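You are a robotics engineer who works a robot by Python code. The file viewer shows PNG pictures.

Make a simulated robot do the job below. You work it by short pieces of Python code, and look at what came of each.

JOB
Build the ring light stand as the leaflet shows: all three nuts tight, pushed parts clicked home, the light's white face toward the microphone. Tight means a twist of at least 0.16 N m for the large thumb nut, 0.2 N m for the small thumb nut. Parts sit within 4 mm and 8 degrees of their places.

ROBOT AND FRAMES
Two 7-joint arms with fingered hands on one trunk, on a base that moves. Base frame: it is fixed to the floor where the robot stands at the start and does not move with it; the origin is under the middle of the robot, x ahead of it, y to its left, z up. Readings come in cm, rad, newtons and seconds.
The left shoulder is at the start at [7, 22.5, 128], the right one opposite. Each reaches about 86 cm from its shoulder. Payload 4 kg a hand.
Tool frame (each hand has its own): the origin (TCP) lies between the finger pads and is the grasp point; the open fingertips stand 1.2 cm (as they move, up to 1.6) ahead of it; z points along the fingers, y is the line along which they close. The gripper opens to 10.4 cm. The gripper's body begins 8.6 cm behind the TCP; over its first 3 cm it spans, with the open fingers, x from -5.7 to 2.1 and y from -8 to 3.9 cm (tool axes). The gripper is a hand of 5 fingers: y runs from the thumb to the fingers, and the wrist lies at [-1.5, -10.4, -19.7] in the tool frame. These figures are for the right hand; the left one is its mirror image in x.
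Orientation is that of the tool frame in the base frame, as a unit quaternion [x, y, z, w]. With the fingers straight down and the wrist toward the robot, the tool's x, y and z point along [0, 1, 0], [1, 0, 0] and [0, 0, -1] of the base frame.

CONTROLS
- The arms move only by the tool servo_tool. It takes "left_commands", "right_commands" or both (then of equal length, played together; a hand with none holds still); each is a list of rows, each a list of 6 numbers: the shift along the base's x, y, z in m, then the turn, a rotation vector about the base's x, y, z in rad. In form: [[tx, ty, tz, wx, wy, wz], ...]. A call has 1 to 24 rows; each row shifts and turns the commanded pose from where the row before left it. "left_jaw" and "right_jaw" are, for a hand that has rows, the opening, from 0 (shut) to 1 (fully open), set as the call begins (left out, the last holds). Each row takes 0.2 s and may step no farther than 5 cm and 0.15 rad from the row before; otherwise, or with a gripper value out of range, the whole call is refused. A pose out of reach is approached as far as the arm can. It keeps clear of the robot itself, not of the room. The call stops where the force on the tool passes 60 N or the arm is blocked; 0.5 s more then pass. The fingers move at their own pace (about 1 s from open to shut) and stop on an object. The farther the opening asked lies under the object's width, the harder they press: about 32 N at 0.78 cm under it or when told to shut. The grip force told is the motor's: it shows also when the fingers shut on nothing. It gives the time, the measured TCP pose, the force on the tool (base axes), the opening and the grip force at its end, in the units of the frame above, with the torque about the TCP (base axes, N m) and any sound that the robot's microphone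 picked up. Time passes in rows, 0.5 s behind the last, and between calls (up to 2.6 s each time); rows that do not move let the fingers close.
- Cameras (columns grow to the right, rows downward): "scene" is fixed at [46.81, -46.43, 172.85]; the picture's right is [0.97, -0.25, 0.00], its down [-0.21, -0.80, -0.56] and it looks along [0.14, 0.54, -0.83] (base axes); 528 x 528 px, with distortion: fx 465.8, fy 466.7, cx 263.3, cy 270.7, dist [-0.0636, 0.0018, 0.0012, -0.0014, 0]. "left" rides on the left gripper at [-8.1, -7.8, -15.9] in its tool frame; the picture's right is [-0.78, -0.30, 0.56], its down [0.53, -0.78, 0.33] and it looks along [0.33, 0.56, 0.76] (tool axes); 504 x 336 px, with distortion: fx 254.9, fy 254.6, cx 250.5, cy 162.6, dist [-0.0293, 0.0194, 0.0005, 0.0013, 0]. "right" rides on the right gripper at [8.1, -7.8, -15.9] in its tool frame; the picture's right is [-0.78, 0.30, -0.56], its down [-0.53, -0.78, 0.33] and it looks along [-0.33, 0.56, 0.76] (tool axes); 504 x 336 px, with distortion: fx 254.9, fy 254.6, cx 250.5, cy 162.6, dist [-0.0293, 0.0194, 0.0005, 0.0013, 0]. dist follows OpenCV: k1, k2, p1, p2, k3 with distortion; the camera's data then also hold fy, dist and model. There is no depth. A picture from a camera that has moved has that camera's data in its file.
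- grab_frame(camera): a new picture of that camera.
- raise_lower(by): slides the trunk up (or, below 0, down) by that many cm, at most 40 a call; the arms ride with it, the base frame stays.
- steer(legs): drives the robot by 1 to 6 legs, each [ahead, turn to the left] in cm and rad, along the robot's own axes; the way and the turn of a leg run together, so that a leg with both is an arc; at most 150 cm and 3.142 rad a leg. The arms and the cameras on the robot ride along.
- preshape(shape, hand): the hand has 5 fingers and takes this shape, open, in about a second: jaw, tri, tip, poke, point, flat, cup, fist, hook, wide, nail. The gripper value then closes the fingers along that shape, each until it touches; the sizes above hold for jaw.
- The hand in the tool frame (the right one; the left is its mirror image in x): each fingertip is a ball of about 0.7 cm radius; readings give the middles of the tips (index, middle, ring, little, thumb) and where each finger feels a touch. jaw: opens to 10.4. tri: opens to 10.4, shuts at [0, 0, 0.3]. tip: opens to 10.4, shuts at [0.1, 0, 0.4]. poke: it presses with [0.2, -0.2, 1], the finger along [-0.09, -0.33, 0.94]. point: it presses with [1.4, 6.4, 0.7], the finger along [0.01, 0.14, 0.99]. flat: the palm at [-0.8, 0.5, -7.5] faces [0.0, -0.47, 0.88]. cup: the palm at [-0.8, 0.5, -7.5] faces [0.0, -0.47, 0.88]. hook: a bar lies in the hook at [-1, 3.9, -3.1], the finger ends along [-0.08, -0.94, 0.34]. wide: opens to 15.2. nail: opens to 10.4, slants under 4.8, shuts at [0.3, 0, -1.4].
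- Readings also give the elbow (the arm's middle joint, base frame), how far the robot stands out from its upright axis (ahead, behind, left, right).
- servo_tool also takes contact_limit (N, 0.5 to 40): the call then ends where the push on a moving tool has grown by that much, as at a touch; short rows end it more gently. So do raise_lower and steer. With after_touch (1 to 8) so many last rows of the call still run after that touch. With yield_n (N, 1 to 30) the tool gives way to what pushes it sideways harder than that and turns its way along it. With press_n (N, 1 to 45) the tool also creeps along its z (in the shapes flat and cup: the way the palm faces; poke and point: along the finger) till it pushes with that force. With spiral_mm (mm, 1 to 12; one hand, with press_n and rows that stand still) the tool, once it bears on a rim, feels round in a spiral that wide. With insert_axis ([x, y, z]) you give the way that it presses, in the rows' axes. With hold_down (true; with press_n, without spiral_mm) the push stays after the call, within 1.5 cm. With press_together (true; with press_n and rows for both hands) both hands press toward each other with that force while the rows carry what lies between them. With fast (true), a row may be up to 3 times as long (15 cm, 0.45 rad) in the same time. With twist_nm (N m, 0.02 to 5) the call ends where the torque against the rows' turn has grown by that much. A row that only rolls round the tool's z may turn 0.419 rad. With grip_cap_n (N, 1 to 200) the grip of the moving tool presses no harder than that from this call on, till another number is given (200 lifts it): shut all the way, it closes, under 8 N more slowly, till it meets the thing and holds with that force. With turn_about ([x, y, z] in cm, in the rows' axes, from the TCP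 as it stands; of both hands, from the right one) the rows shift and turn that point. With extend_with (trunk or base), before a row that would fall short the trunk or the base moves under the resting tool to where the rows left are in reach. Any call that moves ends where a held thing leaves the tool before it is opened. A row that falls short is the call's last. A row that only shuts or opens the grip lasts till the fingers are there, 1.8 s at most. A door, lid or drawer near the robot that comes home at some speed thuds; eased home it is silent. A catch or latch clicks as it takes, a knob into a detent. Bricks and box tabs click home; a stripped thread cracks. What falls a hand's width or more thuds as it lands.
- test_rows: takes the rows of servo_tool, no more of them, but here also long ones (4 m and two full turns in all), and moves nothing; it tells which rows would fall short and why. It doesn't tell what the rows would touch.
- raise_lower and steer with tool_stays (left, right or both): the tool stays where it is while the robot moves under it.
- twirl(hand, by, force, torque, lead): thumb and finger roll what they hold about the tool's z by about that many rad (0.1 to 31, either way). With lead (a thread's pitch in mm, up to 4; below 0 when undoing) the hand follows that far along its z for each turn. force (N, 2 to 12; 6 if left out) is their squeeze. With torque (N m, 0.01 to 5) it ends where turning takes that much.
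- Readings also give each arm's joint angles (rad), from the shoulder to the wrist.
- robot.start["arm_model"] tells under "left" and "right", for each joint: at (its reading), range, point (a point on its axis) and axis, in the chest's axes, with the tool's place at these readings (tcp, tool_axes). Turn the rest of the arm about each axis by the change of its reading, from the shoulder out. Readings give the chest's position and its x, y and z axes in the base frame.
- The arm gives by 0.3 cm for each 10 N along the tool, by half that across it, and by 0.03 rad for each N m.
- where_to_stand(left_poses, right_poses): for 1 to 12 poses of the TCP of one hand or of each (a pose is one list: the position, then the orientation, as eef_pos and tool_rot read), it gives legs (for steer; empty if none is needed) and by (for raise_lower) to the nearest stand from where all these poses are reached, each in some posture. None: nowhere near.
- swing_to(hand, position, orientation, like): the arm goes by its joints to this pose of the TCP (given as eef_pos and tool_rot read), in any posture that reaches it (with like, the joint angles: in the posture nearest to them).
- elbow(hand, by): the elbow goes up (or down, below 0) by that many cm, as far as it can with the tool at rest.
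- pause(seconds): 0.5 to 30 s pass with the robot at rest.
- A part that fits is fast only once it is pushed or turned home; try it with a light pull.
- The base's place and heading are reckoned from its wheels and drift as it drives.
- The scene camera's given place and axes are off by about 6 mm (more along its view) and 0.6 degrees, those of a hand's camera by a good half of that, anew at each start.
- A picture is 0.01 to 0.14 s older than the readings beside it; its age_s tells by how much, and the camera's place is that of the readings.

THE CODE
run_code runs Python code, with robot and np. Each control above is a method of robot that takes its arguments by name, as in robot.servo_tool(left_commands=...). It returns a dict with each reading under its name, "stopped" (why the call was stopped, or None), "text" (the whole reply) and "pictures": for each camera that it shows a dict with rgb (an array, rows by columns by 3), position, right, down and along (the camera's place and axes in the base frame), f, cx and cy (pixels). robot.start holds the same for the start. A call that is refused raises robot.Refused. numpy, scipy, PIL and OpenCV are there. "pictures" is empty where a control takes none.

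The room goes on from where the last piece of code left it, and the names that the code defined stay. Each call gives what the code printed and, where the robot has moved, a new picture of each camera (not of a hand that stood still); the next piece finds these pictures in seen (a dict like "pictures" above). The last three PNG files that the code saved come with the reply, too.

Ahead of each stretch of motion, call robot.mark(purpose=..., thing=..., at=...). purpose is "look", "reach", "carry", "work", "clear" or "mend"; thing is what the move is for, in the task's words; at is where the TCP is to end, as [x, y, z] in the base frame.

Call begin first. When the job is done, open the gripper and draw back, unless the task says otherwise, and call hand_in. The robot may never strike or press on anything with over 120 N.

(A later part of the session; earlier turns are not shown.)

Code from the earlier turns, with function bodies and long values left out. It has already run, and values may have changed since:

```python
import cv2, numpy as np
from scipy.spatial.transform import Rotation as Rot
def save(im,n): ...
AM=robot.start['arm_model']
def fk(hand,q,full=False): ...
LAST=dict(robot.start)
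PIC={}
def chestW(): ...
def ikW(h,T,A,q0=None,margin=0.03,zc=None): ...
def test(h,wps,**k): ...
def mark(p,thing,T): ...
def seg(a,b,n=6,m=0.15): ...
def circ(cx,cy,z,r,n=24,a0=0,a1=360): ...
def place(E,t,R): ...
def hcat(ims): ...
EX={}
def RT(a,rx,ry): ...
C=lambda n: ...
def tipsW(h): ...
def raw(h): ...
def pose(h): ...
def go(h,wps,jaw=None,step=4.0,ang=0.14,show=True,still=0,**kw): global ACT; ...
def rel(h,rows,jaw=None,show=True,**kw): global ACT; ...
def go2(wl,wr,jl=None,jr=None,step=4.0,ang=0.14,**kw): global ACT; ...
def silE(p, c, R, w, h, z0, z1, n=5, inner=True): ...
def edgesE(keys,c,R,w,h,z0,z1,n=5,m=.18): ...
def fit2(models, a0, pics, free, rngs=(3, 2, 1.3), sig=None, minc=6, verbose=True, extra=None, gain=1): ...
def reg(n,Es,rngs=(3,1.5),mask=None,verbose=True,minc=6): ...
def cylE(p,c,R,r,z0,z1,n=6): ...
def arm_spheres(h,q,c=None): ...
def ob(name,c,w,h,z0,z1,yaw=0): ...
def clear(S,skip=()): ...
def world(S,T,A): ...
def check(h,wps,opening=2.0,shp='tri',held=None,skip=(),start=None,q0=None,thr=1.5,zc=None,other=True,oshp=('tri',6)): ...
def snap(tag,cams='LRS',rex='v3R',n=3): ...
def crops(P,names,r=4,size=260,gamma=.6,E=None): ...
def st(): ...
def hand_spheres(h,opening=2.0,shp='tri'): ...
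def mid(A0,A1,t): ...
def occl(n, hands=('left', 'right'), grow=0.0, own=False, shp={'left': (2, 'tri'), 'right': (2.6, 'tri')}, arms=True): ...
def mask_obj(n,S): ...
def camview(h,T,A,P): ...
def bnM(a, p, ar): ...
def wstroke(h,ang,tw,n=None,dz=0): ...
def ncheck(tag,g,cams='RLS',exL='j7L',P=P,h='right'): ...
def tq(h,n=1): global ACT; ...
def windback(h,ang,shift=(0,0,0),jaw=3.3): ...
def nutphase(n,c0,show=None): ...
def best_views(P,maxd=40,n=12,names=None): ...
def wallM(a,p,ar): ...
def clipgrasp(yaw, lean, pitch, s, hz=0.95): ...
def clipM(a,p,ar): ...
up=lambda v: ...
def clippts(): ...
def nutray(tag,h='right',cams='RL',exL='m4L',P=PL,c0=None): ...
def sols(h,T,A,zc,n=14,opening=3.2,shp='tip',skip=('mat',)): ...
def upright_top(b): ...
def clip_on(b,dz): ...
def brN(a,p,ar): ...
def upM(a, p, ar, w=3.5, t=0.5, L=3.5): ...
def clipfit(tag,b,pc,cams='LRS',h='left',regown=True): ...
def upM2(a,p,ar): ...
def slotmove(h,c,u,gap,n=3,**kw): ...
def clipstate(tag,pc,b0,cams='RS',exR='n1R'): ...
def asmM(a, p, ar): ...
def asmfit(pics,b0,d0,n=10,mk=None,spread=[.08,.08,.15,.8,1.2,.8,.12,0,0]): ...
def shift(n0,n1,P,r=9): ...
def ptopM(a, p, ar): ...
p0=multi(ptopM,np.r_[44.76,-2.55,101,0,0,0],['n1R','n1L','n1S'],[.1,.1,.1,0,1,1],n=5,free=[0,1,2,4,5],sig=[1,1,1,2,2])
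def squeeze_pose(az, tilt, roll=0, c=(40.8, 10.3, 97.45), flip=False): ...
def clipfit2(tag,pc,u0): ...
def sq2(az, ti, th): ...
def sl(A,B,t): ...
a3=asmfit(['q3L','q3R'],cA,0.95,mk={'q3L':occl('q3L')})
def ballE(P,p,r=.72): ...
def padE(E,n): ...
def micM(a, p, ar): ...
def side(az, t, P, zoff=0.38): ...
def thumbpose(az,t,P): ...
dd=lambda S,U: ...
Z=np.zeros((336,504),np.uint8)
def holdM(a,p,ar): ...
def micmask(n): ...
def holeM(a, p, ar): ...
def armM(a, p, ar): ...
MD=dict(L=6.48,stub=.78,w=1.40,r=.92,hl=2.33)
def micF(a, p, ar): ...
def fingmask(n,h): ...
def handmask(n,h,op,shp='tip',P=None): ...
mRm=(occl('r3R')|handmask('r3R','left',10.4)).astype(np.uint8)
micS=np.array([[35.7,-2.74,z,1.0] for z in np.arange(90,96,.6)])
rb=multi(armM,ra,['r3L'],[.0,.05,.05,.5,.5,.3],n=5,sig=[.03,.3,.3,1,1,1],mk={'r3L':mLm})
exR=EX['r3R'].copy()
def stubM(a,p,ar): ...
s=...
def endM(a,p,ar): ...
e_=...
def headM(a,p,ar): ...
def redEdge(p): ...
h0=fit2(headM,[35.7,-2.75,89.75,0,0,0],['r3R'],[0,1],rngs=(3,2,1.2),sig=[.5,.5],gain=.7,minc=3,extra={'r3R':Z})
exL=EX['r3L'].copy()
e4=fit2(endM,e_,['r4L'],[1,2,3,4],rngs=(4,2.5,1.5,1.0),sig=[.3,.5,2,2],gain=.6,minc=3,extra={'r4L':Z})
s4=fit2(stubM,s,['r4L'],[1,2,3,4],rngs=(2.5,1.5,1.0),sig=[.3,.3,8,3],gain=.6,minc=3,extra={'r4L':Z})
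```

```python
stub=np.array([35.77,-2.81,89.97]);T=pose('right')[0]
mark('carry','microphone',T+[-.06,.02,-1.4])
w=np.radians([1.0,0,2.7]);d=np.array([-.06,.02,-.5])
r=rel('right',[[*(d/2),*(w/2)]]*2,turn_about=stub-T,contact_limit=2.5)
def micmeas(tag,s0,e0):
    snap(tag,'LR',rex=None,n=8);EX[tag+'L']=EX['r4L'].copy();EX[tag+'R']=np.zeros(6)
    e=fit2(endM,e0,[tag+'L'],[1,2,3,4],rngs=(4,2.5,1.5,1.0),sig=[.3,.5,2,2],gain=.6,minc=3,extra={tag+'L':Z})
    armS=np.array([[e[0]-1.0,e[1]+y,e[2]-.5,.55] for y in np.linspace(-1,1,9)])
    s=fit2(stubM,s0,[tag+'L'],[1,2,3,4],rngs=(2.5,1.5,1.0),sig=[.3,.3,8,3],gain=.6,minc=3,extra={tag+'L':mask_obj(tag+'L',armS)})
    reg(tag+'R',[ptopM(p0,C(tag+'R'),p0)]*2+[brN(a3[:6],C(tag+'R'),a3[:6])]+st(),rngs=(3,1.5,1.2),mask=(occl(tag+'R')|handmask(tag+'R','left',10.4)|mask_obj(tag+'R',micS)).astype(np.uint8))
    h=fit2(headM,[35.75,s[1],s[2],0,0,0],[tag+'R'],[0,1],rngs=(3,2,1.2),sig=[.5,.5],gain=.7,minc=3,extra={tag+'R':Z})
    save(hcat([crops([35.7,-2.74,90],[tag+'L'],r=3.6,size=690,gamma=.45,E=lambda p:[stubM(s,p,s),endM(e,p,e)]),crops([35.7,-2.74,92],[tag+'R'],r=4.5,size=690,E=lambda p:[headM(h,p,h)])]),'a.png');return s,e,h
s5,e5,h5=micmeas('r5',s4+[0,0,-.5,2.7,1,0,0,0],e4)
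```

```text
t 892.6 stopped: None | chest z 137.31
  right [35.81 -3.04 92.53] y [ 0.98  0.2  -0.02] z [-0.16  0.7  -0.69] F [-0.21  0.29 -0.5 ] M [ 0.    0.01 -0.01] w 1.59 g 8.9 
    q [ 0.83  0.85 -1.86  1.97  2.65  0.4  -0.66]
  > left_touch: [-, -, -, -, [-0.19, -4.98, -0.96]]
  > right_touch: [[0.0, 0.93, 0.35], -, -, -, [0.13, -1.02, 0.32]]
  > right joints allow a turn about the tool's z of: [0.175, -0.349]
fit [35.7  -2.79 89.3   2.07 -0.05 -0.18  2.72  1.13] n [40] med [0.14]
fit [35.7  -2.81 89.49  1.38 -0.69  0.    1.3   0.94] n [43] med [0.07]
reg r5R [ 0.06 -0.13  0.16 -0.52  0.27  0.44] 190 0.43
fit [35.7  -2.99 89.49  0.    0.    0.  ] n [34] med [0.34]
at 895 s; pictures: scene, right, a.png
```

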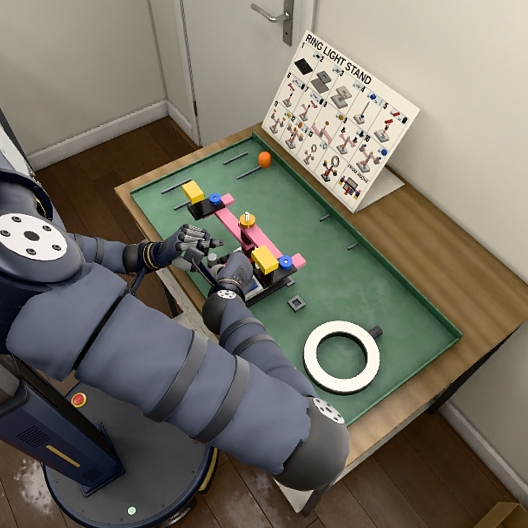

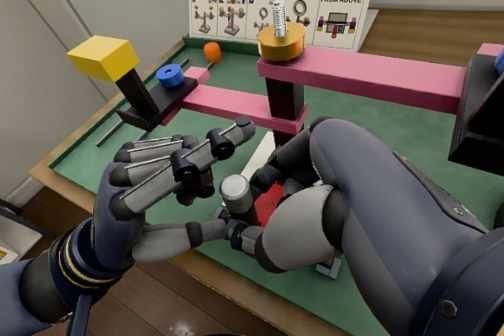

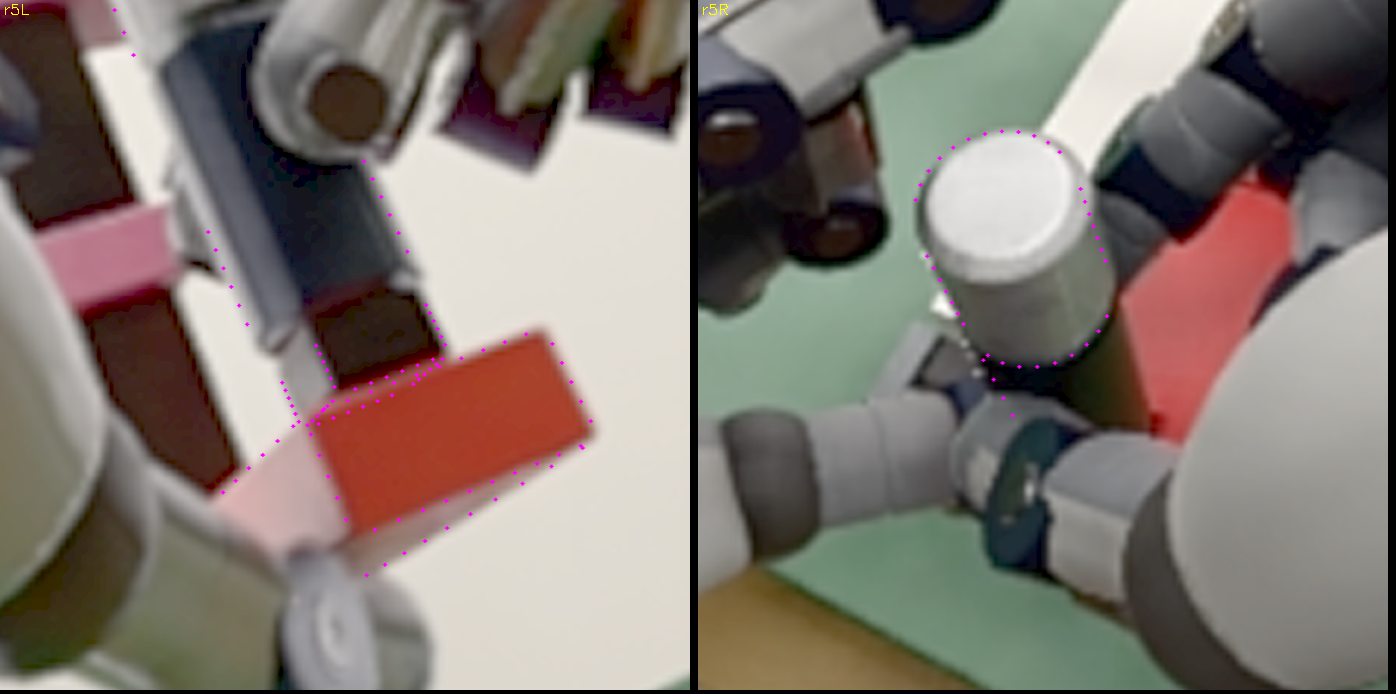

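```python
mark('work','microphone',pose('right')[0]+[0,0,-1.0])
r=rel('right',[[0,.01,-.15]]*7,contact_limit=3.0);print(r.get('heard'))
snap('r6','L',rex=None,n=6);EX['r6L']=EX['r4L'].copy()
print(LAST.get('left_force'),LAST.get('right_force'))
save(crops([35.7,-2.74,90],['r5L','r6L'],r=3.6,size=690,gamma=.45),'a.png')
```

```text
t 897.2 stopped: stopped in row 7 (right hand): the force on the tool changed by as much as was asked; the commanded pose now lies on the row's line, as far along as the tool got | chest z 137.31
  right [35.89 -3.09 91.66] y [ 0.98  0.2  -0.02] z [-0.16  0.7  -0.69] F [ 1.32 -0.48  0.5 ] M [ 0.02 -0.03  0.01] w 1.58 g 9.3 
    q [ 0.81  0.84 -1.85  1.94  2.62  0.39 -0.65]
  > left_touch: [-, -, -, -, [-0.19, -4.95, -1.05]]
  > right_touch: [[0.02, 0.92, 0.37], -, -, -, [0.1, -1.08, 0.27]]
  > right joints allow a turn about the tool's z of: [0.349, -0.349]
  > heard: snap
  > stopped in row 7 (right hand): the force on the tool changed by as much as was asked; the commanded pose now lies on the row's line, as far along as the tool got
snap
None None
at 898 s; pictures: scene, right, a.png
```

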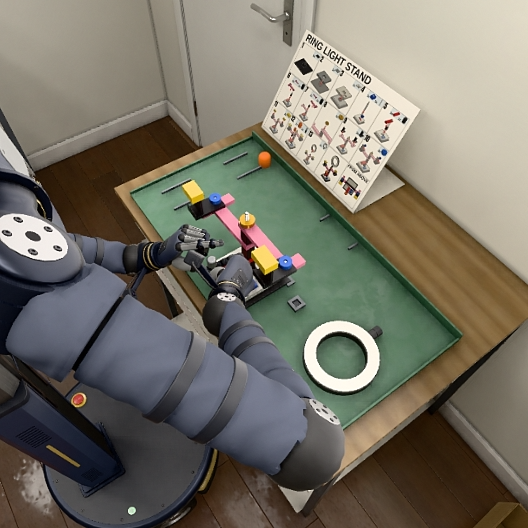

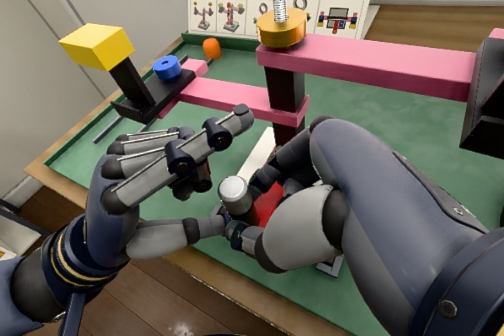

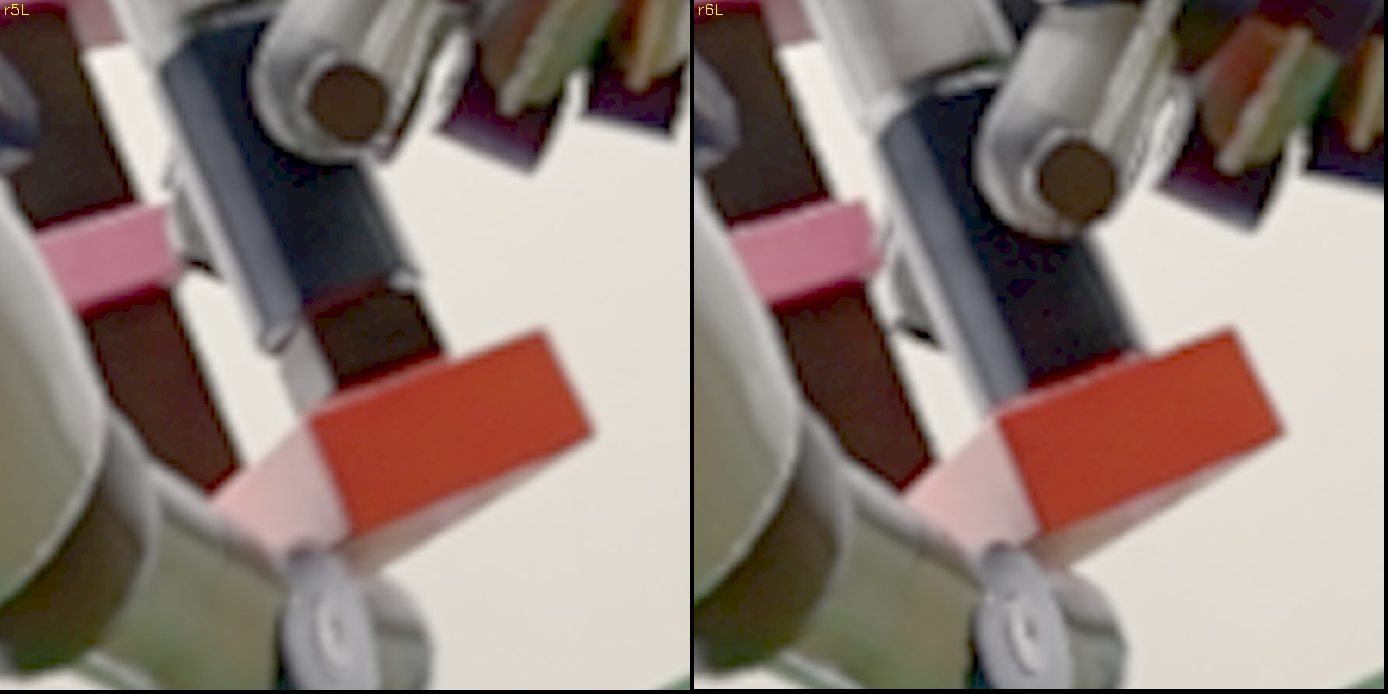

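```python
mark('work','microphone',pose('right')[0]+[0,0,.3])
r=rel('right',[[-.03,0,.1]]*3+[[0,0,0]]*3,contact_limit=2.5);print(r.get('heard'))
snap('r7','LR',rex=None,n=6);EX['r7L']=EX['r4L'].copy();EX['r7R']=np.zeros(6)
e6=fit2(endM,e5,['r6L'],[1,2,3,4],rngs=(4,2.5,1.5,1.0),sig=[.3,.5,2,2],gain=.6,minc=3,extra={'r6L':Z})
e7=fit2(endM,e6+[0,0,.15,0,0,0,0,0],['r7L'],[1,2,3,4],rngs=(4,2.5,1.5,1.0),sig=[.3,.5,2,2],gain=.6,minc=3,extra={'r7L':Z})
save(crops([35.7,-2.74,91],['r6L','r7L'],r=4.6,size=690,gamma=.45),'a.png')
```

```text
t 899.7 stopped: stopped in row 5 (right hand): the force on the tool changed by as much as was asked; the commanded pose now lies on the row's line, as far along as the tool got | chest z 137.32
  right [35.85 -3.09 91.85] y [ 0.98  0.2  -0.02] z [-0.16  0.7  -0.69] F [ 0.14 -0.79 -1.5 ] M [ 0.01 -0.03 -0.05] w 1.54 g 9.2 
    q [ 0.81  0.84 -1.85  1.95  2.63  0.39 -0.65]
  > left_mean force: [-0.36, 0.13, 0.19]
  > right_mean force: [1.71, 0.5, -2.18]
  > right_touch: [[-0.06, 0.99, 0.34], -, -, -, [0.02, -0.96, 0.25]]
  > right joints allow a turn about the tool's z of: [0.175, -0.349]
  > stopped in row 5 (right hand): the force on the tool changed by as much as was asked; the commanded pose now lies on the row's line, as far along as the tool got
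None
fit [35.7  -2.76 89.33  1.94 -0.09 -0.18  2.72  1.13] n [41] med [0.09]
fit [35.7  -2.84 89.43  1.41  0.19 -0.18  2.72  1.13] n [39] med [0.16]
at 901 s; pictures: scene, left, a.png
```

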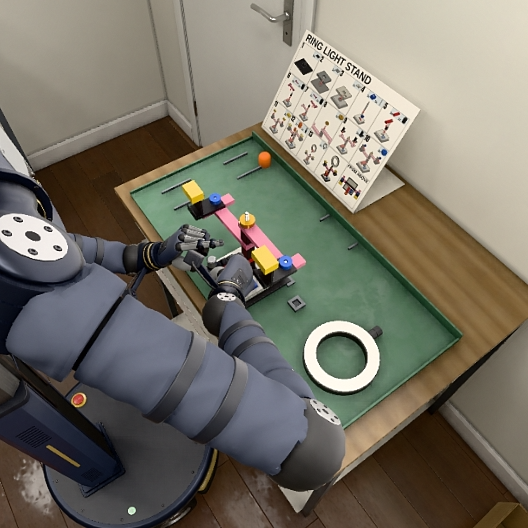

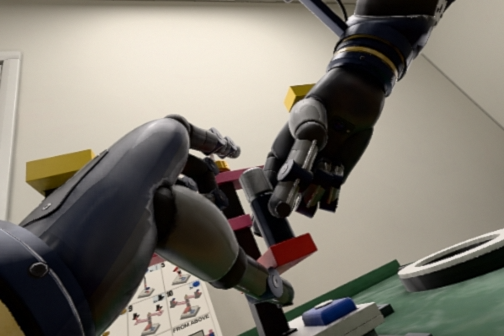

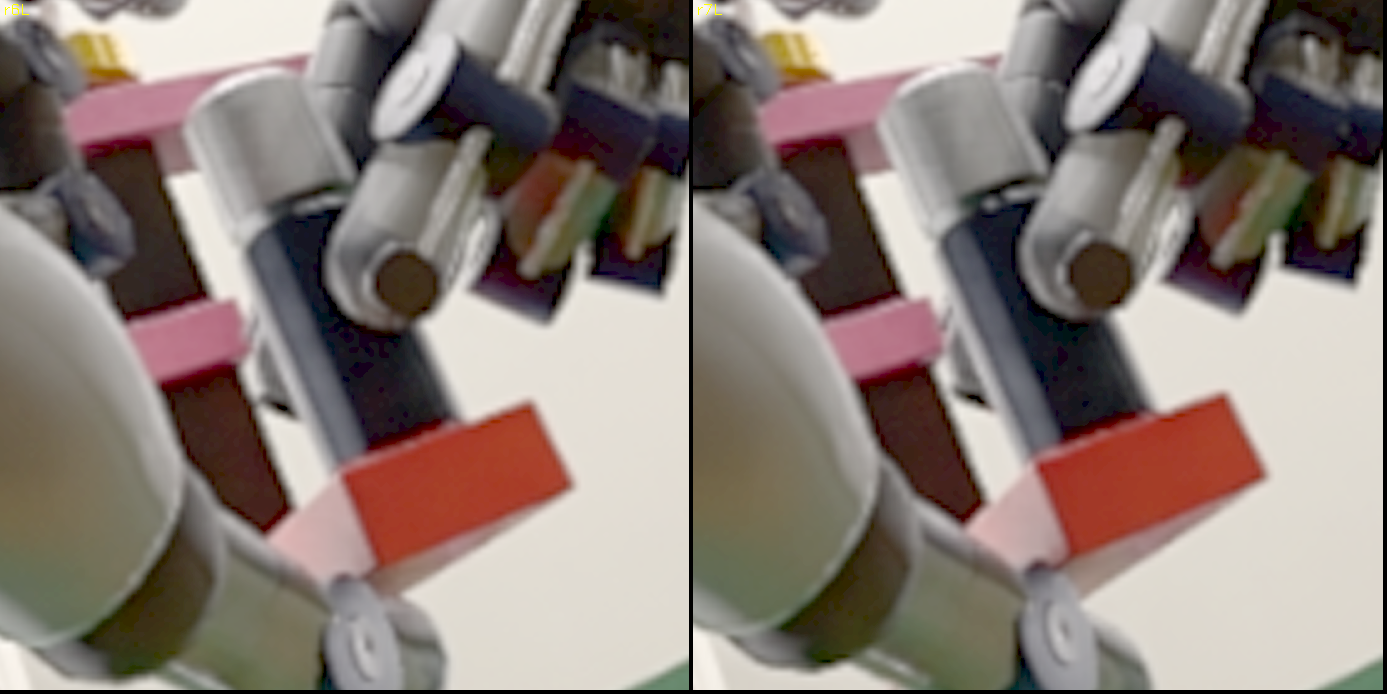

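```python
def foamM(a,p,ar):
    # origin: middle of the bottom; a[6] radius, a[7] height, a[8] rounding at the top, a[9] rounding at the bottom
    R=RT(*a[3:6]);Rr=RT(*ar[3:6]);v=Rr.T@(p['position']-ar[:3]);az=np.arctan2(v[1],v[0]);d=np.hypot(v[0],v[1])
    E=[cylE(p,a[:3],R,a[6],a[9]+.15,a[7]-a[8]-.1,8)]
    def torus(zf,rf,angs,up):
        out=[]
        for t in angs:
            er=np.array([np.cos(t),np.sin(t),0]);cr=er*(ar[6]-rf(ar))+[0,0,zf(ar)];w=v-cr
            ph=np.arctan2(-(w@er),w[2]);n=er*np.cos(ph)+np.array([0,0,np.sin(ph)])
            if n@er<0 and not up or (up and n[2]<0):n=-n
            P=er*(a[6]-rf(a))+[0,0,zf(a)]+n*rf(a);tg=np.cross(n,w);out.append(np.r_[P,tg/np.linalg.norm(tg)])
        return place(np.array(out),a[:3],R)
    E.append(torus(lambda a:a[7]-a[8],lambda a:a[8],az+np.radians(np.linspace(105,255,13)),True))
    if d>ar[6]+1:E.append(torus(lambda a:a[9],lambda a:a[9],az+np.radians(np.linspace(-70,70,11)),False))
    return np.vstack(E)
fv=['w1L','z1L','p2L','t8L','r3R']
mk_={n:Z for n in fv}
af=fit2(foamM,[69.2,26.3,80.76,0,0,0,1.9,4.7,1.0,.3],fv,[0,1,6,7,8,9],rngs=(4,2.5,1.5,1.2),sig=[1,1,.5,1,.5,.3],gain=.8,extra=mk_)
save(crops([69.2,26.3,83],fv,r=4.2,size=345,E=lambda p:[foamM(af,p,af)]),'a.png')
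```

```text
fit [69.17 26.43 80.76  0.    0.    0.    1.69  4.58  0.88  0.01] n [2, 28, 31, 23, 32] med [0.67, 0.09, 0.2, 0.64, 0.38]
at 901 s; pictures: a.png
```

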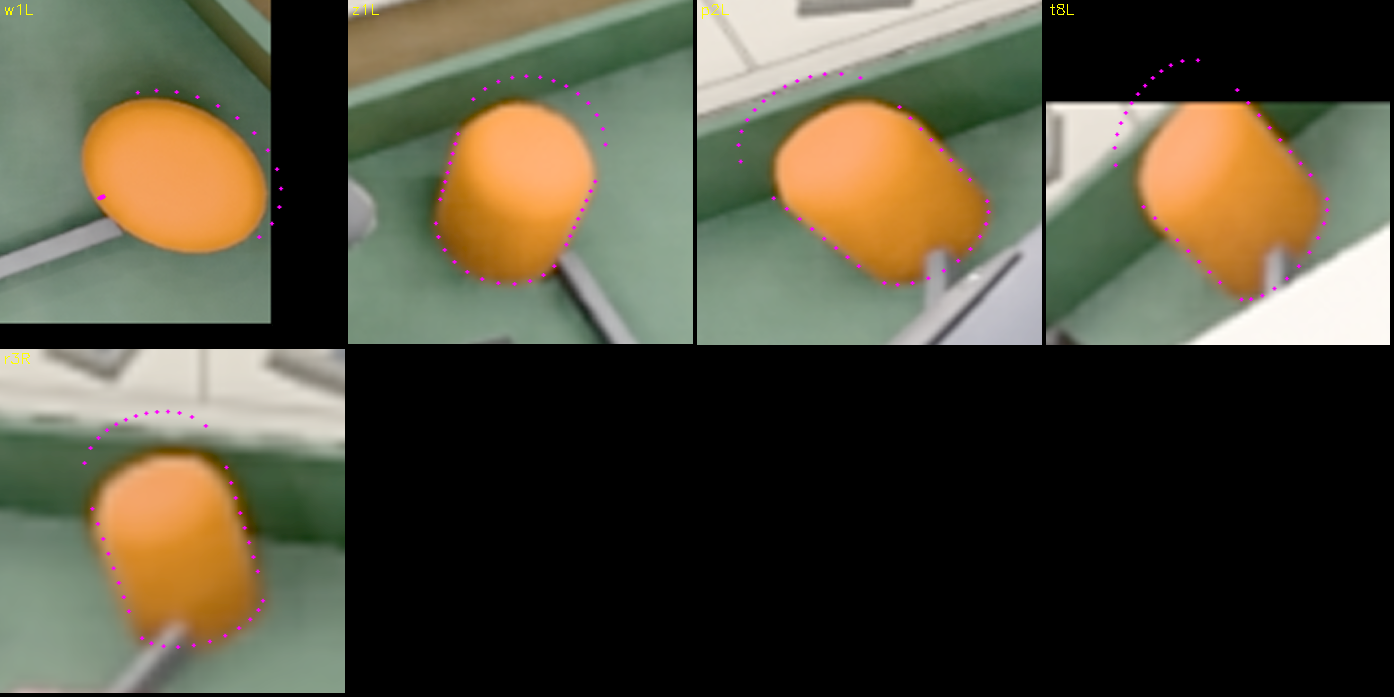

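```python
fv=['z1L','p2L','t8L','r3R','z2L','p1L']
af=fit2(foamM,[69.2,26.4,80.76,0,0,0,1.72,3.7,.9,.1],fv[:4],[0,1,6,7,8,9],rngs=(3,2,1.5,1.2),sig=[1,1,.5,1,.5,.1],gain=.8,extra={n:Z for n in fv})
save(crops([69.2,26.3,83],fv,r=4.2,size=345,E=lambda p:[foamM(af,p,af)]),'a.png')
```

```text
fit [69.17 26.43 80.76  0.    0.    0.    1.7   3.68  1.15  0.02] n [40, 40, 32, 39] med [0.09, 0.24, 0.43, 0.41]
at 901 s; pictures: a.png
```

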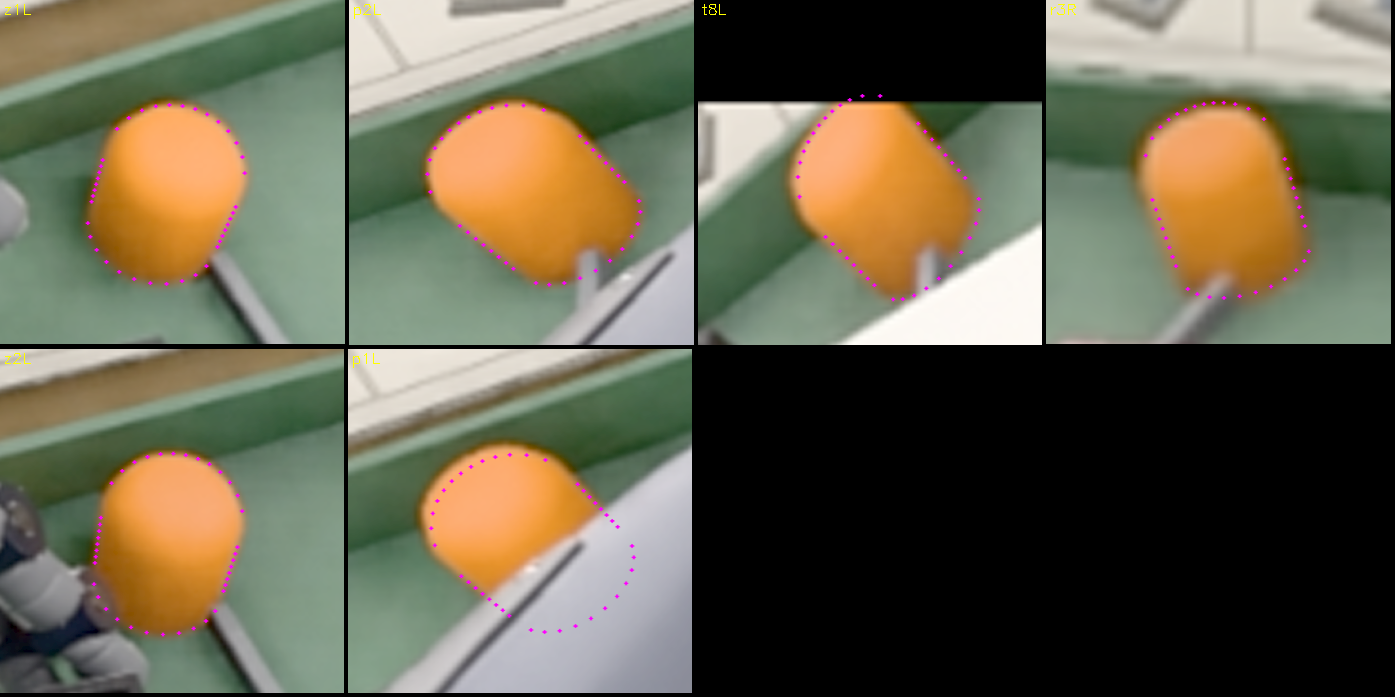

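```python
def sideL(az,t,P,zoff=.35):
    z=np.array([np.cos(np.radians(az))*np.cos(np.radians(t)),np.sin(np.radians(az))*np.cos(np.radians(t)),-np.sin(np.radians(t))])
    y=np.array([-np.sin(np.radians(az)),np.cos(np.radians(az)),0]);A=np.c_[np.cross(y,z),y,z];return np.array(P,float)-A@[-.06,-.06,zoff],A
ob('orange',(69.17,26.43),3.2,3.2,80.76,84.44);ob('rail1',(62,26.0),11,.6,80.76,81.4)
ob('mic',(35.72,-2.8),1.85,1.85,89.2,95.1)
TR,AR=pose('right');TRl=TR+[.04,0,-1.45]
qR=np.array(LAST['right_joint angles']);SR=np.vstack([world(hand_spheres('right',1.8,'tip'),TRl,AR),arm_spheres('right',qR)])
print(sorted([(round(v[0],1),k) for k,v in clear(SR,('mic',)).items()])[:4])
qn=np.array([.6,.3,-.8,1.3,1.0,-.5,-.3])
for t in(50,55,62):
    HL=hand_spheres('left',5.2,'tip')
    for az in(-15,0,15):
        T,A=sideL(az,t,(69.17,26.43,82.65));ss=sols('left',T,A,137.3,n=8,opening=5.2,skip=('orange',))
        print('pick',t,az,sorted([(round(v[0],1),k) for k,v in clear(world(HL,T,A),('orange',)).items()])[:3],ss[:1])
    HL=hand_spheres('left',3.4,'tip')
    for az in(-45,-60,-75,-90):
        o=[]
        for z in(97.4,94.5):
            T,A=sideL(az,t,(35.72,-2.8,z));S=world(HL,T,A);o.append((round(dd(S,SR),1),sorted([(round(v[0],1),k) for k,v in clear(S,('mic',)).items()])[:1]))
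        ss=sols('left',T,A,137.3,n=8,opening=3.4,skip=('mic',))
        print('  place',t,az,o,camview('left',T,A,np.array([35.72,-2.8,94]))[0],ss[:1])
```

```text
[(0.2, 'redarm'), (1.8, 'brB'), (1.8, 'brBl'), (2.6, 'pinkRT')]
pick 50 -15 [(1.1, 'mat'), (1.7, 'backwall'), (2.0, 'rail1')] [(0.34, array([ 0.68,  0.29, -1.1 ,  0.76, -0.24, -0.88,  2.66]), (5.8, 'pinkLT'))]
pick 50 0 [(1.1, 'mat'), (1.9, 'rail1'), (2.5, 'backwall')] [(0.31, array([ 0.67,  0.05, -0.65,  0.52,  2.55,  0.98, -0.46]), (3.1, 'clipL'))]
pick 50 15 [(1.1, 'mat'), (1.3, 'rail1'), (1.8, 'backwall')] []
  place 50 -45 [(np.float64(2.2), [(5.2, 'pinkR')]), (np.float64(0.7), [(4.5, 'redarm')])] [ 27.2  -5.2 112.1] [(0.51, array([-0.21,  0.15, -1.  ,  2.  , -0.89, -1.31,  2.04]), (18.2, 'clipL'))]
  place 50 -60 [(np.float64(2.6), [(3.5, 'clipL')]), (np.float64(1.0), [(3.5, 'clipL')])] [ 26.9  -3.  112.1] [(0.44, array([-0.27,  0.21, -0.86,  2.08, -0.69, -1.04,  1.74]), (15.8, 'clipL'))]
  place 50 -75 [(np.float64(3.2), [(1.2, 'clipL')]), (np.float64(1.4), [(1.4, 'clipL')])] [ 27.1  -0.7 112.1] [(0.4, array([ 0.13,  0.53, -1.19,  2.11, -0.41, -1.05,  1.92]), (13.3, 'clipL'))]
  place 50 -90 [(np.float64(3.4), [(0.2, 'clipL')]), (np.float64(1.5), [(0.5, 'clipL')])] [ 28.    1.5 112.1] [(0.42, array([ 0.58,  0.68, -1.58,  2.09, -0.24, -0.88,  2.09]), (10.4, 'clipL'))]
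pick 55 -15 [(1.1, 'mat'), (1.7, 'backwall'), (2.0, 'rail1')] [(0.44, array([ 0.73,  0.28, -1.15,  0.74, -0.11, -0.92,  2.56]), (6.5, 'pinkLT'))]
pick 55 0 [(1.1, 'mat'), (2.4, 'rail1'), (2.5, 'backwall')] [(0.24, array([ 0.71,  0.03, -0.62,  0.47,  2.62,  1.  , -0.58]), (3.7, 'clipL'))]
pick 55 15 [(1.1, 'mat'), (1.8, 'backwall'), (1.9, 'rail1')] []
  place 55 -45 [(np.float64(2.2), [(5.2, 'nutL')]), (np.float64(0.7), [(4.5, 'redarm')])] [ 28.3  -6.3 112.4] [(0.51, array([-0.08,  0.17, -1.09,  2.  , -0.79, -1.49,  2.03]), (18.2, 'clipL'))]
  place 55 -60 [(np.float64(2.6), [(3.5, 'clipL')]), (np.float64(1.0), [(3.5, 'clipL')])] [ 27.6  -4.3 112.4] [(0.43, array([-0.29,  0.13, -0.82,  2.08, -0.68, -1.12,  1.6 ]), (15.9, 'clipL'))]
  place 55 -75 [(np.float64(3.2), [(1.5, 'clipL')]), (np.float64(1.4), [(1.4, 'clipL')])] [ 27.5  -2.2 112.4] [(0.39, array([ 0.06,  0.45, -1.09,  2.12, -0.37, -1.13,  1.74]), (13.5, 'clipL'))]
  place 55 -90 [(np.float64(3.4), [(0.8, 'clipL')]), (np.float64(1.5), [(0.6, 'clipL')])] [ 28.   -0.1 112.4] [(0.4, array([ 0.58,  0.65, -1.56,  2.11, -0.16, -0.99,  1.98]), (11.0, 'clipL'))]
pick 62 -15 [(1.1, 'mat'), (1.7, 'backwall'), (2.1, 'rail1')] [(0.62, array([ 0.78,  0.24, -1.14,  0.67,  0.01, -0.96,  2.39]), (7.8, 'pinkLT'))]
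pick 62 0 [(1.1, 'mat'), (2.5, 'backwall'), (2.5, 'rail1')] [(0.28, array([ 1.03,  0.02, -2.23,  0.31,  1.02, -0.93,  2.71]), (6.9, 'clipL'))]
pick 62 15 [(1.1, 'mat'), (1.8, 'backwall'), (2.7, 'rail1')] []
  place 62 -45 [(np.float64(2.2), [(5.1, 'nutL')]), (np.float64(0.7), [(4.5, 'redarm')])] [ 29.9  -7.9 112.6] [(0.45, array([-0.1 ,  0.08, -1.03,  1.99, -0.79, -1.56,  1.86]), (17.3, 'clipR'))]
  place 62 -60 [(np.float64(2.6), [(3.8, 'clipL')]), (np.float64(1.0), [(3.4, 'clipL')])] [ 28.8  -6.2 112.6] [(0.44, array([-0.17,  0.14, -0.92,  2.07, -0.65, -1.33,  1.59]), (16.2, 'clipL'))]
  place 62 -75 [(np.float64(3.2), [(2.2, 'clipL')]), (np.float64(1.4), [(1.7, 'clipL')])] [ 28.1  -4.3 112.6] [(0.4, array([-0.06,  0.3 , -0.95,  2.12, -0.39, -1.23,  1.46]), (14.1, 'clipL'))]
  place 62 -90 [(np.float64(3.4), [(1.8, 'clipL')]), (np.float64(1.5), [(1.3, 'clipL')])] [ 28.   -2.3 112.6] [(0.39, array([ 0.54,  0.58, -1.49,  2.13, -0.1 , -1.15,  1.81]), (11.8, 'clipL'))]
at 901 s; pictures: none, as the robot has not moved
```

```python
TL,AL=pose('left');hz=np.array([.707,-.707,0])
Tf,Af=sideL(-25,55,(69.17,26.43,82.65));Tfp=Tf-Af[:,2]*4.5
Tg,Ag=sideL(-66,55,(35.72,-2.8,97.6))
wl=[(TL-hz*1.5+[0,0,-.45],AL,1.5),(TL-hz*5.5+[0,0,-.2],AL,2.5),(np.array([30,8,99]),mid(AL,Af,.12)),(np.array([34,17,106]),mid(AL,Af,.35)),(np.array([48,25,103]),mid(AL,Af,.7)),(Tfp-Af[:,2]*5,Af),(Tfp,Af)]
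q=check('left',wl[:2],10.4,'tip',oshp=('tip',1.8),thr=1.0)
q=check('left',wl[2:],6,'tip',start=wl[1],q0=q,oshp=('tip',1.8),thr=3)
q=check('left',[(Tf,Af)],5.2,'tip',start=wl[-1],q0=q,oshp=('tip',1.8),thr=2)
heldF=np.array([[*(Af.T@(np.array([69.17,26.43,z])-Tf)),1.7] for z in(82.2,82.8)])
wb=[(Tf+[-.3,0,4],Af),(np.array([60,25,98]),Af),(np.array([45,19,108]),mid(Af,Ag,.4)),(np.array([34,8,106]),Ag),(Tg+[-1,2.5,2],Ag),(Tg,Ag)]
q=check('left',wb,3.4,'tip',start=(Tf,Af),q0=q,held=heldF,oshp=('tip',1.8),thr=3,skip=('orange',))
r=test('left',wl+[(Tf,Af)]+wb)
print(np.degrees(Rot.from_matrix(Af@AL.T).as_rotvec()))
```

```text
left n 4 ik err 0.00 q [-0.35  0.05 -0.23  1.26  2.63 -1.29 -2.72] margin 0.23 j 5 other arm 3.4 elbow [ -2.38  23.49 105.71]
    redarm 0.2 at 0 [0.0, -6.0, -0.4]
Traceback (most recent call last):
  File "code377", line 6, in <module>
    q=check('left',wl[2:],6,'tip',start=wl[1],q0=q,oshp=('tip',1.8),thr=3)
  File "code80", line 50, in check
    T0,A0=pose(h) if start is None else start;ps=path(T0,A0,wps,2.0,0.1);q=np.array(LAST[h+'_joint angles'] if q0 is None else q0)
    ^^^^^
ValueError: too many values to unpack (expected 2)
at 901 s; pictures: none, as the robot has not moved
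```

```python
q=check('left',wl[2:],6,'tip',start=wl[1][:2],q0=q,oshp=('tip',1.8),thr=3)
q=check('left',[(Tf,Af)],5.2,'tip',start=wl[-1],q0=q,oshp=('tip',1.8),thr=2)
heldF=np.array([[*(Af.T@(np.array([69.17,26.43,z])-Tf)),1.7] for z in(82.2,82.8)])
wb=[(Tf+[-.3,0,4],Af),(np.array([60,25,98]),Af),(np.array([45,19,108]),mid(Af,Ag,.4)),(np.array([34,8,106]),Ag),(Tg+[-1,2.5,2],Ag),(Tg,Ag)]
q=check('left',wb,3.4,'tip',start=(Tf,Af),q0=q,held=heldF,oshp=('tip',1.8),thr=3,skip=('orange',))
r=test('left',wl+[(Tf,Af)]+wb)
print(np.degrees(Rot.from_matrix(Af@AL.T).as_rotvec()))
```

```text
left n 35 ik err 0.00 q [ 0.36 -0.11  0.22  1.13  2.56  0.67 -1.73] margin 0.03 j 5 other arm 4.9 elbow [ 20.55  19.27 107.25]
    orange 2.3 at 34 [0.0, -3.7, 0.3]
left n 3 ik err 0.00 q [ 0.48 -0.1   0.24  0.81  2.36  0.53 -1.51] margin 0.29 j 2 other arm 21.1 elbow [ 24.24  19.69 109.13]
    mat 1.1 at 2 [0.0, -3.3, 0.3]
    backwall 1.2 at 2 [-0.1, 3.2, 0.4]
    orange 0.4 at 1 [0.0, -3.3, 0.3]
    rail1 1.8 at 2 [0.0, -3.3, 0.3]
left n 37 ik err 3.19 q [-0.51 -0.15 -0.57  2.19  2.62  0.94 -2.12] margin 0.03 j 2 other arm 2.2 elbow [ -7.3   16.42 108.22]
    mat 1.0 at 0 [0.2, -0.1, 0.7]
    backwall 1.7 at 0 [0.2, -0.1, 0.7]
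    clipL 2.6 at 30 [-0.1, 2.5, -0.1]
    rail1 1.0 at 0 [0.2, -0.1, 0.7]
    mic 0.3 at 36 [0.2, -0.1, 0.7]
left hand would fall short: row 14, 15 (row 14: the arm would meet the robot's body; short by 14.7 cm and 0.401 rad; another posture of the arm reaches the last pose; with extend_with the robot looks for a place from which the rows are in reach)
left fingertips at the last pose, as now bent (base frame): [[55.8, 13.8, 97.6], [48.8, 12.1, 101.2], [47.4, 13.1, 100.8], [46.3, 14.0, 100.7], [47.2, 5.6, 97.7]]
[-44.46  78.29  63.31]
at 904 s; pictures: scene
```

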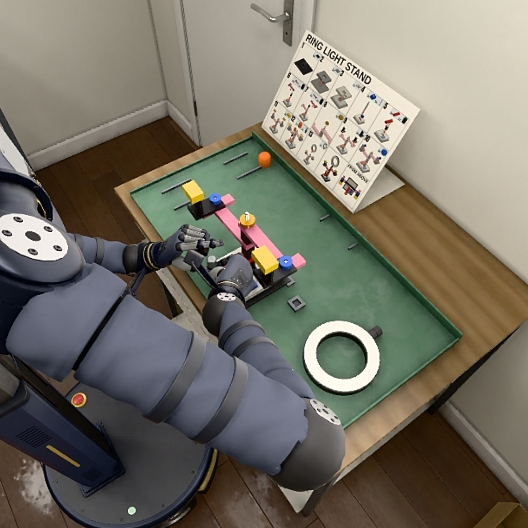

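```python
print(np.array(AM['left']['range']).round(2).tolist())
def scan(h,T,A,zc=137.3,n=40,br=None):
    lim=np.array(AM[h]['range']);rg=np.random.default_rng(0);out=[];c=chestW().copy();c[2]=zc
    for i in range(n):
        q0=np.array([rg.uniform(-.4,1.4),rg.uniform(0,1.),rg.uniform(-2.1,.5),rg.uniform(.6,2.),*(br if br is not None else [rg.uniform(-2.5,2.5),rg.choice([-1.1,1.1]),rg.uniform(-2.6,2.6)])])
        q,e=ikW(h,T,A,q0,zc=zc)
        if e<.03:out.append((q,c+fk(h,q,True)[2][3],np.minimum(q-lim[:,0],lim[:,1]-q).min()))
    out.sort(key=lambda o:o[1][1]);last=-99
    for q,el,mg in out:
        if el[1]-last>2.5:print('   ',q.round(2),el.round(0),round(mg,2));last=el[1]
for nm,(T,A) in dict(pick=(Tf,Af),pick0=sideL(-5,55,(69.17,26.43,82.65)),mid=wb[2],place=(Tg,Ag)).items():
    print(nm);scan('left',T,A,br=(2.5,.8,-1.3))
```

```text
[[-1.15, 2.97], [-0.4, 2.57], [-2.57, 2.57], [0.03, 2.51], [-2.86, 2.86], [-2.01, 2.01], [-3.0, 3.0]]
pick
    [ 0.47 -0.03  0.08  0.81  2.43  0.58 -1.41] [ 24.  22. 109.] 0.37
    [ 0.48  0.06 -0.14  0.81  2.54  0.64 -1.28] [ 24.  24. 109.] 0.32
    [ 0.5   0.15 -0.37  0.81  2.65  0.69 -1.14] [ 25.  27. 110.] 0.21
    [ 0.56  0.25 -0.65  0.81  2.79  0.74 -0.97] [ 26.  29. 111.] 0.07
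pick0
    [ 0.6  -0.07 -0.07  0.59  2.19  0.85 -0.83] [ 28.  20. 111.] 0.34
    [ 0.63  0.04 -0.43  0.59  2.49  0.94 -0.73] [ 28.  23. 112.] 0.38
    [ 0.7   0.13 -0.85  0.59  2.82  1.   -0.59] [ 29.  25. 113.] 0.04
mid
place
    [-0.4   0.01 -0.68  2.19  2.6   1.04 -1.91] [ -4.  21. 106.] 0.26
    [-0.32  0.1  -0.76  2.19  2.6   1.11 -1.78] [ -2.  24. 106.] 0.27
    [-0.23  0.19 -0.84  2.19  2.61  1.18 -1.66] [  1.  27. 105.] 0.26
    [-0.12  0.27 -0.94  2.19  2.62  1.25 -1.52] [  4.  30. 105.] 0.24
    [ 0.09  0.39 -1.15  2.19  2.68  1.37 -1.3 ] [ 11.  33. 106.] 0.19
at 904 s; pictures: none, as the robot has not moved
```

```python
def fkW(h,q,zc=None):
    c=chestW().copy()
    if zc is not None:c[2]=zc
    o=fk(h,q);return c+o[0],o[1]
print(fkW('left',LAST['left_joint angles'])[0],pose('left')[0])
def jpath(h,qa,qb,n,dz=0,dy=0):
    out=[]
    for t in np.linspace(0,1,n+2)[1:-1]:
        T,A=fkW(h,np.array(qa)*(1-t)+np.array(qb)*t);out.append((T+np.sin(np.pi*t)*np.array([0,dy,dz]),A))
    return out
qpk,_=ikW('left',Tf+[-1,0,6],Af,np.array([.5,.15,-.37,.81,2.65,.69,-1.14]));qpl,_=ikW('left',Tg+[-1,3,3.5],Ag,np.array([-.12,.27,-.94,2.19,2.62,1.25,-1.52]));print(qpk,qpl)
jp=jpath('left',qpk,qpl,4,dz=6)
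for T,A in jp:print(T,'foam tilt %.0f'%np.degrees(np.arccos((A@Af.T)[2,2])))
wb=[(Tf+[-.3,0,3],Af)]+jp+[(Tg+[-1,3,3.5],Ag),(Tg,Ag)]
q=check('left',wb,3.4,'tip',start=(Tf,Af),q0=np.array([.5,.15,-.37,.81,2.65,.69,-1.14]),held=heldF,oshp=('tip',1.8),thr=3,skip=('orange',))
r=test('left',wl+[(Tf,Af)]+wb)
```

```text
[37.52 -2.26 93.04] [37.47 -2.37 93.08]
[ 0.42  0.22 -0.36  1.15  2.79  0.9  -1.3 ] [-0.14  0.34 -0.91  2.35  2.68  1.34 -1.57]
[63.83 20.75 93.73] foam tilt 4
[58.1  14.47 97.43] foam tilt 6
[50.98  8.55 99.6 ] foam tilt 6
[ 42.93   3.69 100.57] foam tilt 4
left n 31 ik err 0.00 q [-0.15  0.25 -0.91  2.19  2.62  1.23 -1.56] margin 0.05 j 5 other arm 2.2 elbow [  3.44  28.98 105.16]
    mat 1.2 at 0 [0.2, -0.1, 0.7]
    backwall 1.8 at 0 [0.2, -0.1, 0.7]
    pinkR 2.8 at 23 [0.2, -0.1, 0.7]
    nutL 2.5 at 23 [-0.1, -0.1, 0.2]
    brAu 0.2 at 22 [4.6, 1.6, -4.8]
    nutLs 2.5 at 19 [0.2, -0.1, 0.7]
    clipL -0.2 at 22 [4.6, 1.6, -4.8]
    rail1 1.1 at 0 [0.2, -0.1, 0.7]
    mic 0.3 at 30 [0.2, -0.1, 0.7]
every row is in reach
left fingertips at the last pose, as now bent (base frame): [[55.8, 13.8, 97.6], [48.8, 12.1, 101.2], [47.4, 13.1, 100.8], [46.3, 14.0, 100.7], [47.2, 5.6, 97.7]]
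at 906 s; pictures: scene
```

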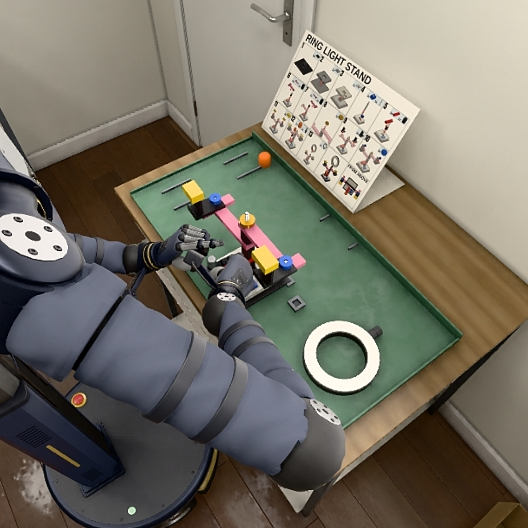

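```python
TR,AR=pose('right')
mark('reach','orange foam',Tfp)
r=go2(wl[:2],[(TR+[0,0,-.2],AR,.2),(TR+[.02,.06,-1.35],AR,.5)],jr=2.7/10.4)
if not r['stopped']:
    TR,AR=pose('right')
    r=go2(wl[2:],[(TR,AR)],jl=5.2/10.4,jr=0.0,step=4.0)
print(r.get('heard'))
snap('s10','LR',rex=None,n=6);EX['s10L']=np.zeros(6);EX['s10R']=np.zeros(6)
af2=fit2(foamM,af,['s10L'],[0,1],rngs=(4,2.5,1.5,1.2),sig=[1,1],gain=.8,extra={'s10L':occl('s10L')})
save(hcat([crops([69.2,26.3,83],['s10L'],r=5,size=690,E=lambda p:[foamM(af2,p,af2)]),crops([35.7,-2.8,92],['s10R'],r=5,size=690)]),'a.png')
```

```text
t 907.1 stopped: None | chest z 137.22
  left [33.59  1.54 92.85] y [ 0.09 -0.09  0.99] z [ 0.7  -0.7  -0.12] F [ 0.07  0.19 -0.8 ] M [0.01 0.07 0.04] w 9.25 g 0.1 
    q [-0.36  0.01 -0.17  1.26  2.56 -1.31 -2.68]
  right [35.87 -3.02 90.49] y [ 0.98  0.2  -0.02] z [-0.16  0.7  -0.69] F [-1.4  -0.34  0.8 ] M [ 0.01 -0.03 -0.01] w 2.75 g 0.1 
    q [ 0.77  0.83 -1.83  1.9   2.59  0.37 -0.63]
  > right_touch: [[-0.52, 1.96, 1.11], -, -, -, -]
  > left joints allow a turn about the tool's z of: [0.873, -0.873]
  > right joints allow a turn about the tool's z of: [0.349, -0.175]
t 911.8 stopped: None | chest z 137.2
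  left [66.67 27.65 86.61] y [0.42 0.91 0.  ] z [ 0.52 -0.24 -0.82] F [ 0.55  0.33 -0.3 ] M [0.   0.01 0.01] w 5.1 g 0.2 
    q [ 0.36  0.13 -0.17  1.12  2.7   0.8  -1.41]
  right [35.86 -3.03 90.47] y [ 0.98  0.2  -0.02] z [-0.16  0.7  -0.69] F [-0.42 -0.27  0.3 ] M [ 0.02 -0.02  0.03] w 1.58 g 3.9 
    q [ 0.77  0.83 -1.83  1.9   2.59  0.37 -0.63]
  > right_touch: [[0.02, 0.86, 0.6], -, -, -, [0.02, -1.15, 0.28]]
  > left joints allow a turn about the tool's z of: [2.269, -1.571]
  > right joints allow a turn about the tool's z of: [0.349, -0.175]
None
fit [69.05 26.41 80.76  0.    0.    0.    1.7   3.68  1.15  0.02] n [37] med [0.1]
at 912 s; pictures: scene, right, left, a.png
```

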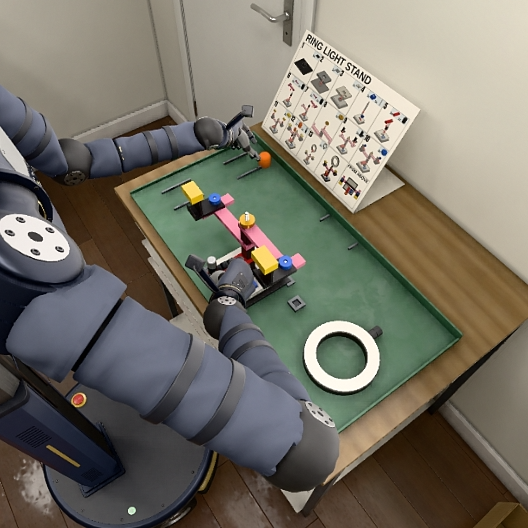

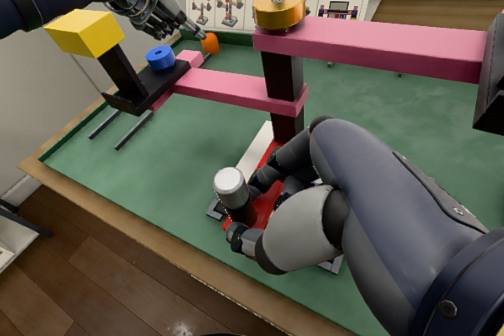

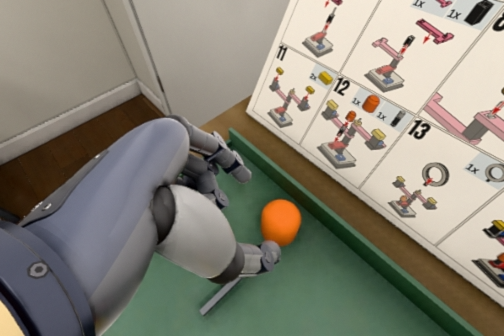

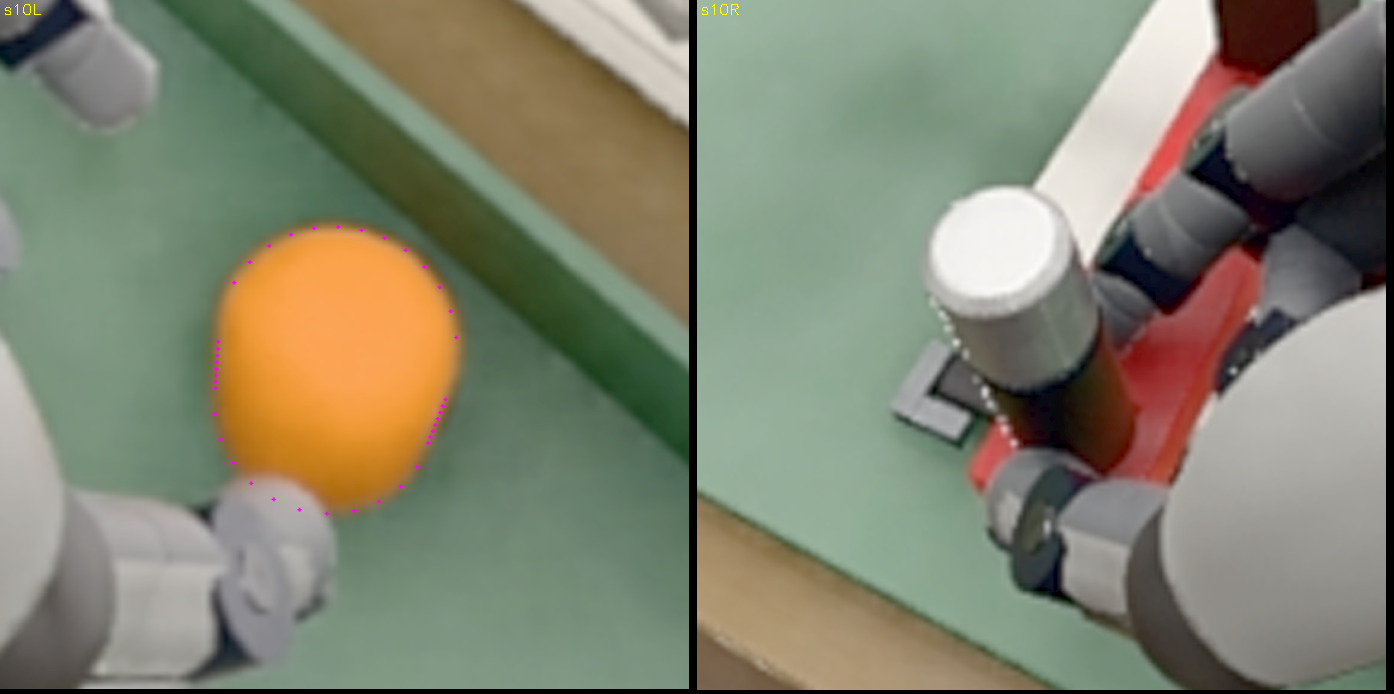

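```python
Tf,Af=sideL(-25,55,(69.08,26.41,82.6))
mark('reach','orange foam',Tf)
r=go('left',[(Tf,Af)],step=1.5,jaw=4.7/10.4,contact_limit=2.5)
snap('s11','L',rex=None,n=4);EX['s11L']=np.zeros(6)
af2=fit2(foamM,af2,['s11L'],[0,1],rngs=(4,2.5,1.5,1.2),sig=[1,1],gain=.8,extra={'s11L':occl('s11L')})
tp=tipsW('left');print(Tf,tp[[0,4]],(tp[0]+tp[4])/2)
im=PIC['s10L']['rgb'][30:250,260:504];im=cv2.resize(im,None,fx=3.1,fy=3.1,interpolation=cv2.INTER_CUBIC)
save(hcat([crops([69.2,26.3,83],['s11L'],r=5,size=640,E=lambda p:[foamM(af2,p,af2)]),im]),'a.png')
```

```text
t 914.1 stopped: None | chest z 137.2
  left [68.9  26.59 82.85] y [0.42 0.91 0.  ] z [ 0.52 -0.24 -0.82] F [0.49 0.46 0.1 ] M [-0.   -0.01 -0.03] w 4.69 g 0.1 
    q [ 0.47  0.08 -0.18  0.82  2.56  0.64 -1.26]
  > right_touch: [[0.0, 0.86, 0.47], -, -, -, [-0.01, -1.14, 0.42]]
  > left joints allow a turn about the tool's z of: [1.396, -0.873]
fit [69.17 26.37 80.76  0.    0.    0.    1.7   3.68  1.15  0.02] n [26] med [0.1]
[68.88 26.57 82.85] [[70.35 29.25 82.48]
 [67.67 23.62 82.6 ]] [69.01 26.44 82.54]
at 914 s; pictures: scene, left, a.png
```

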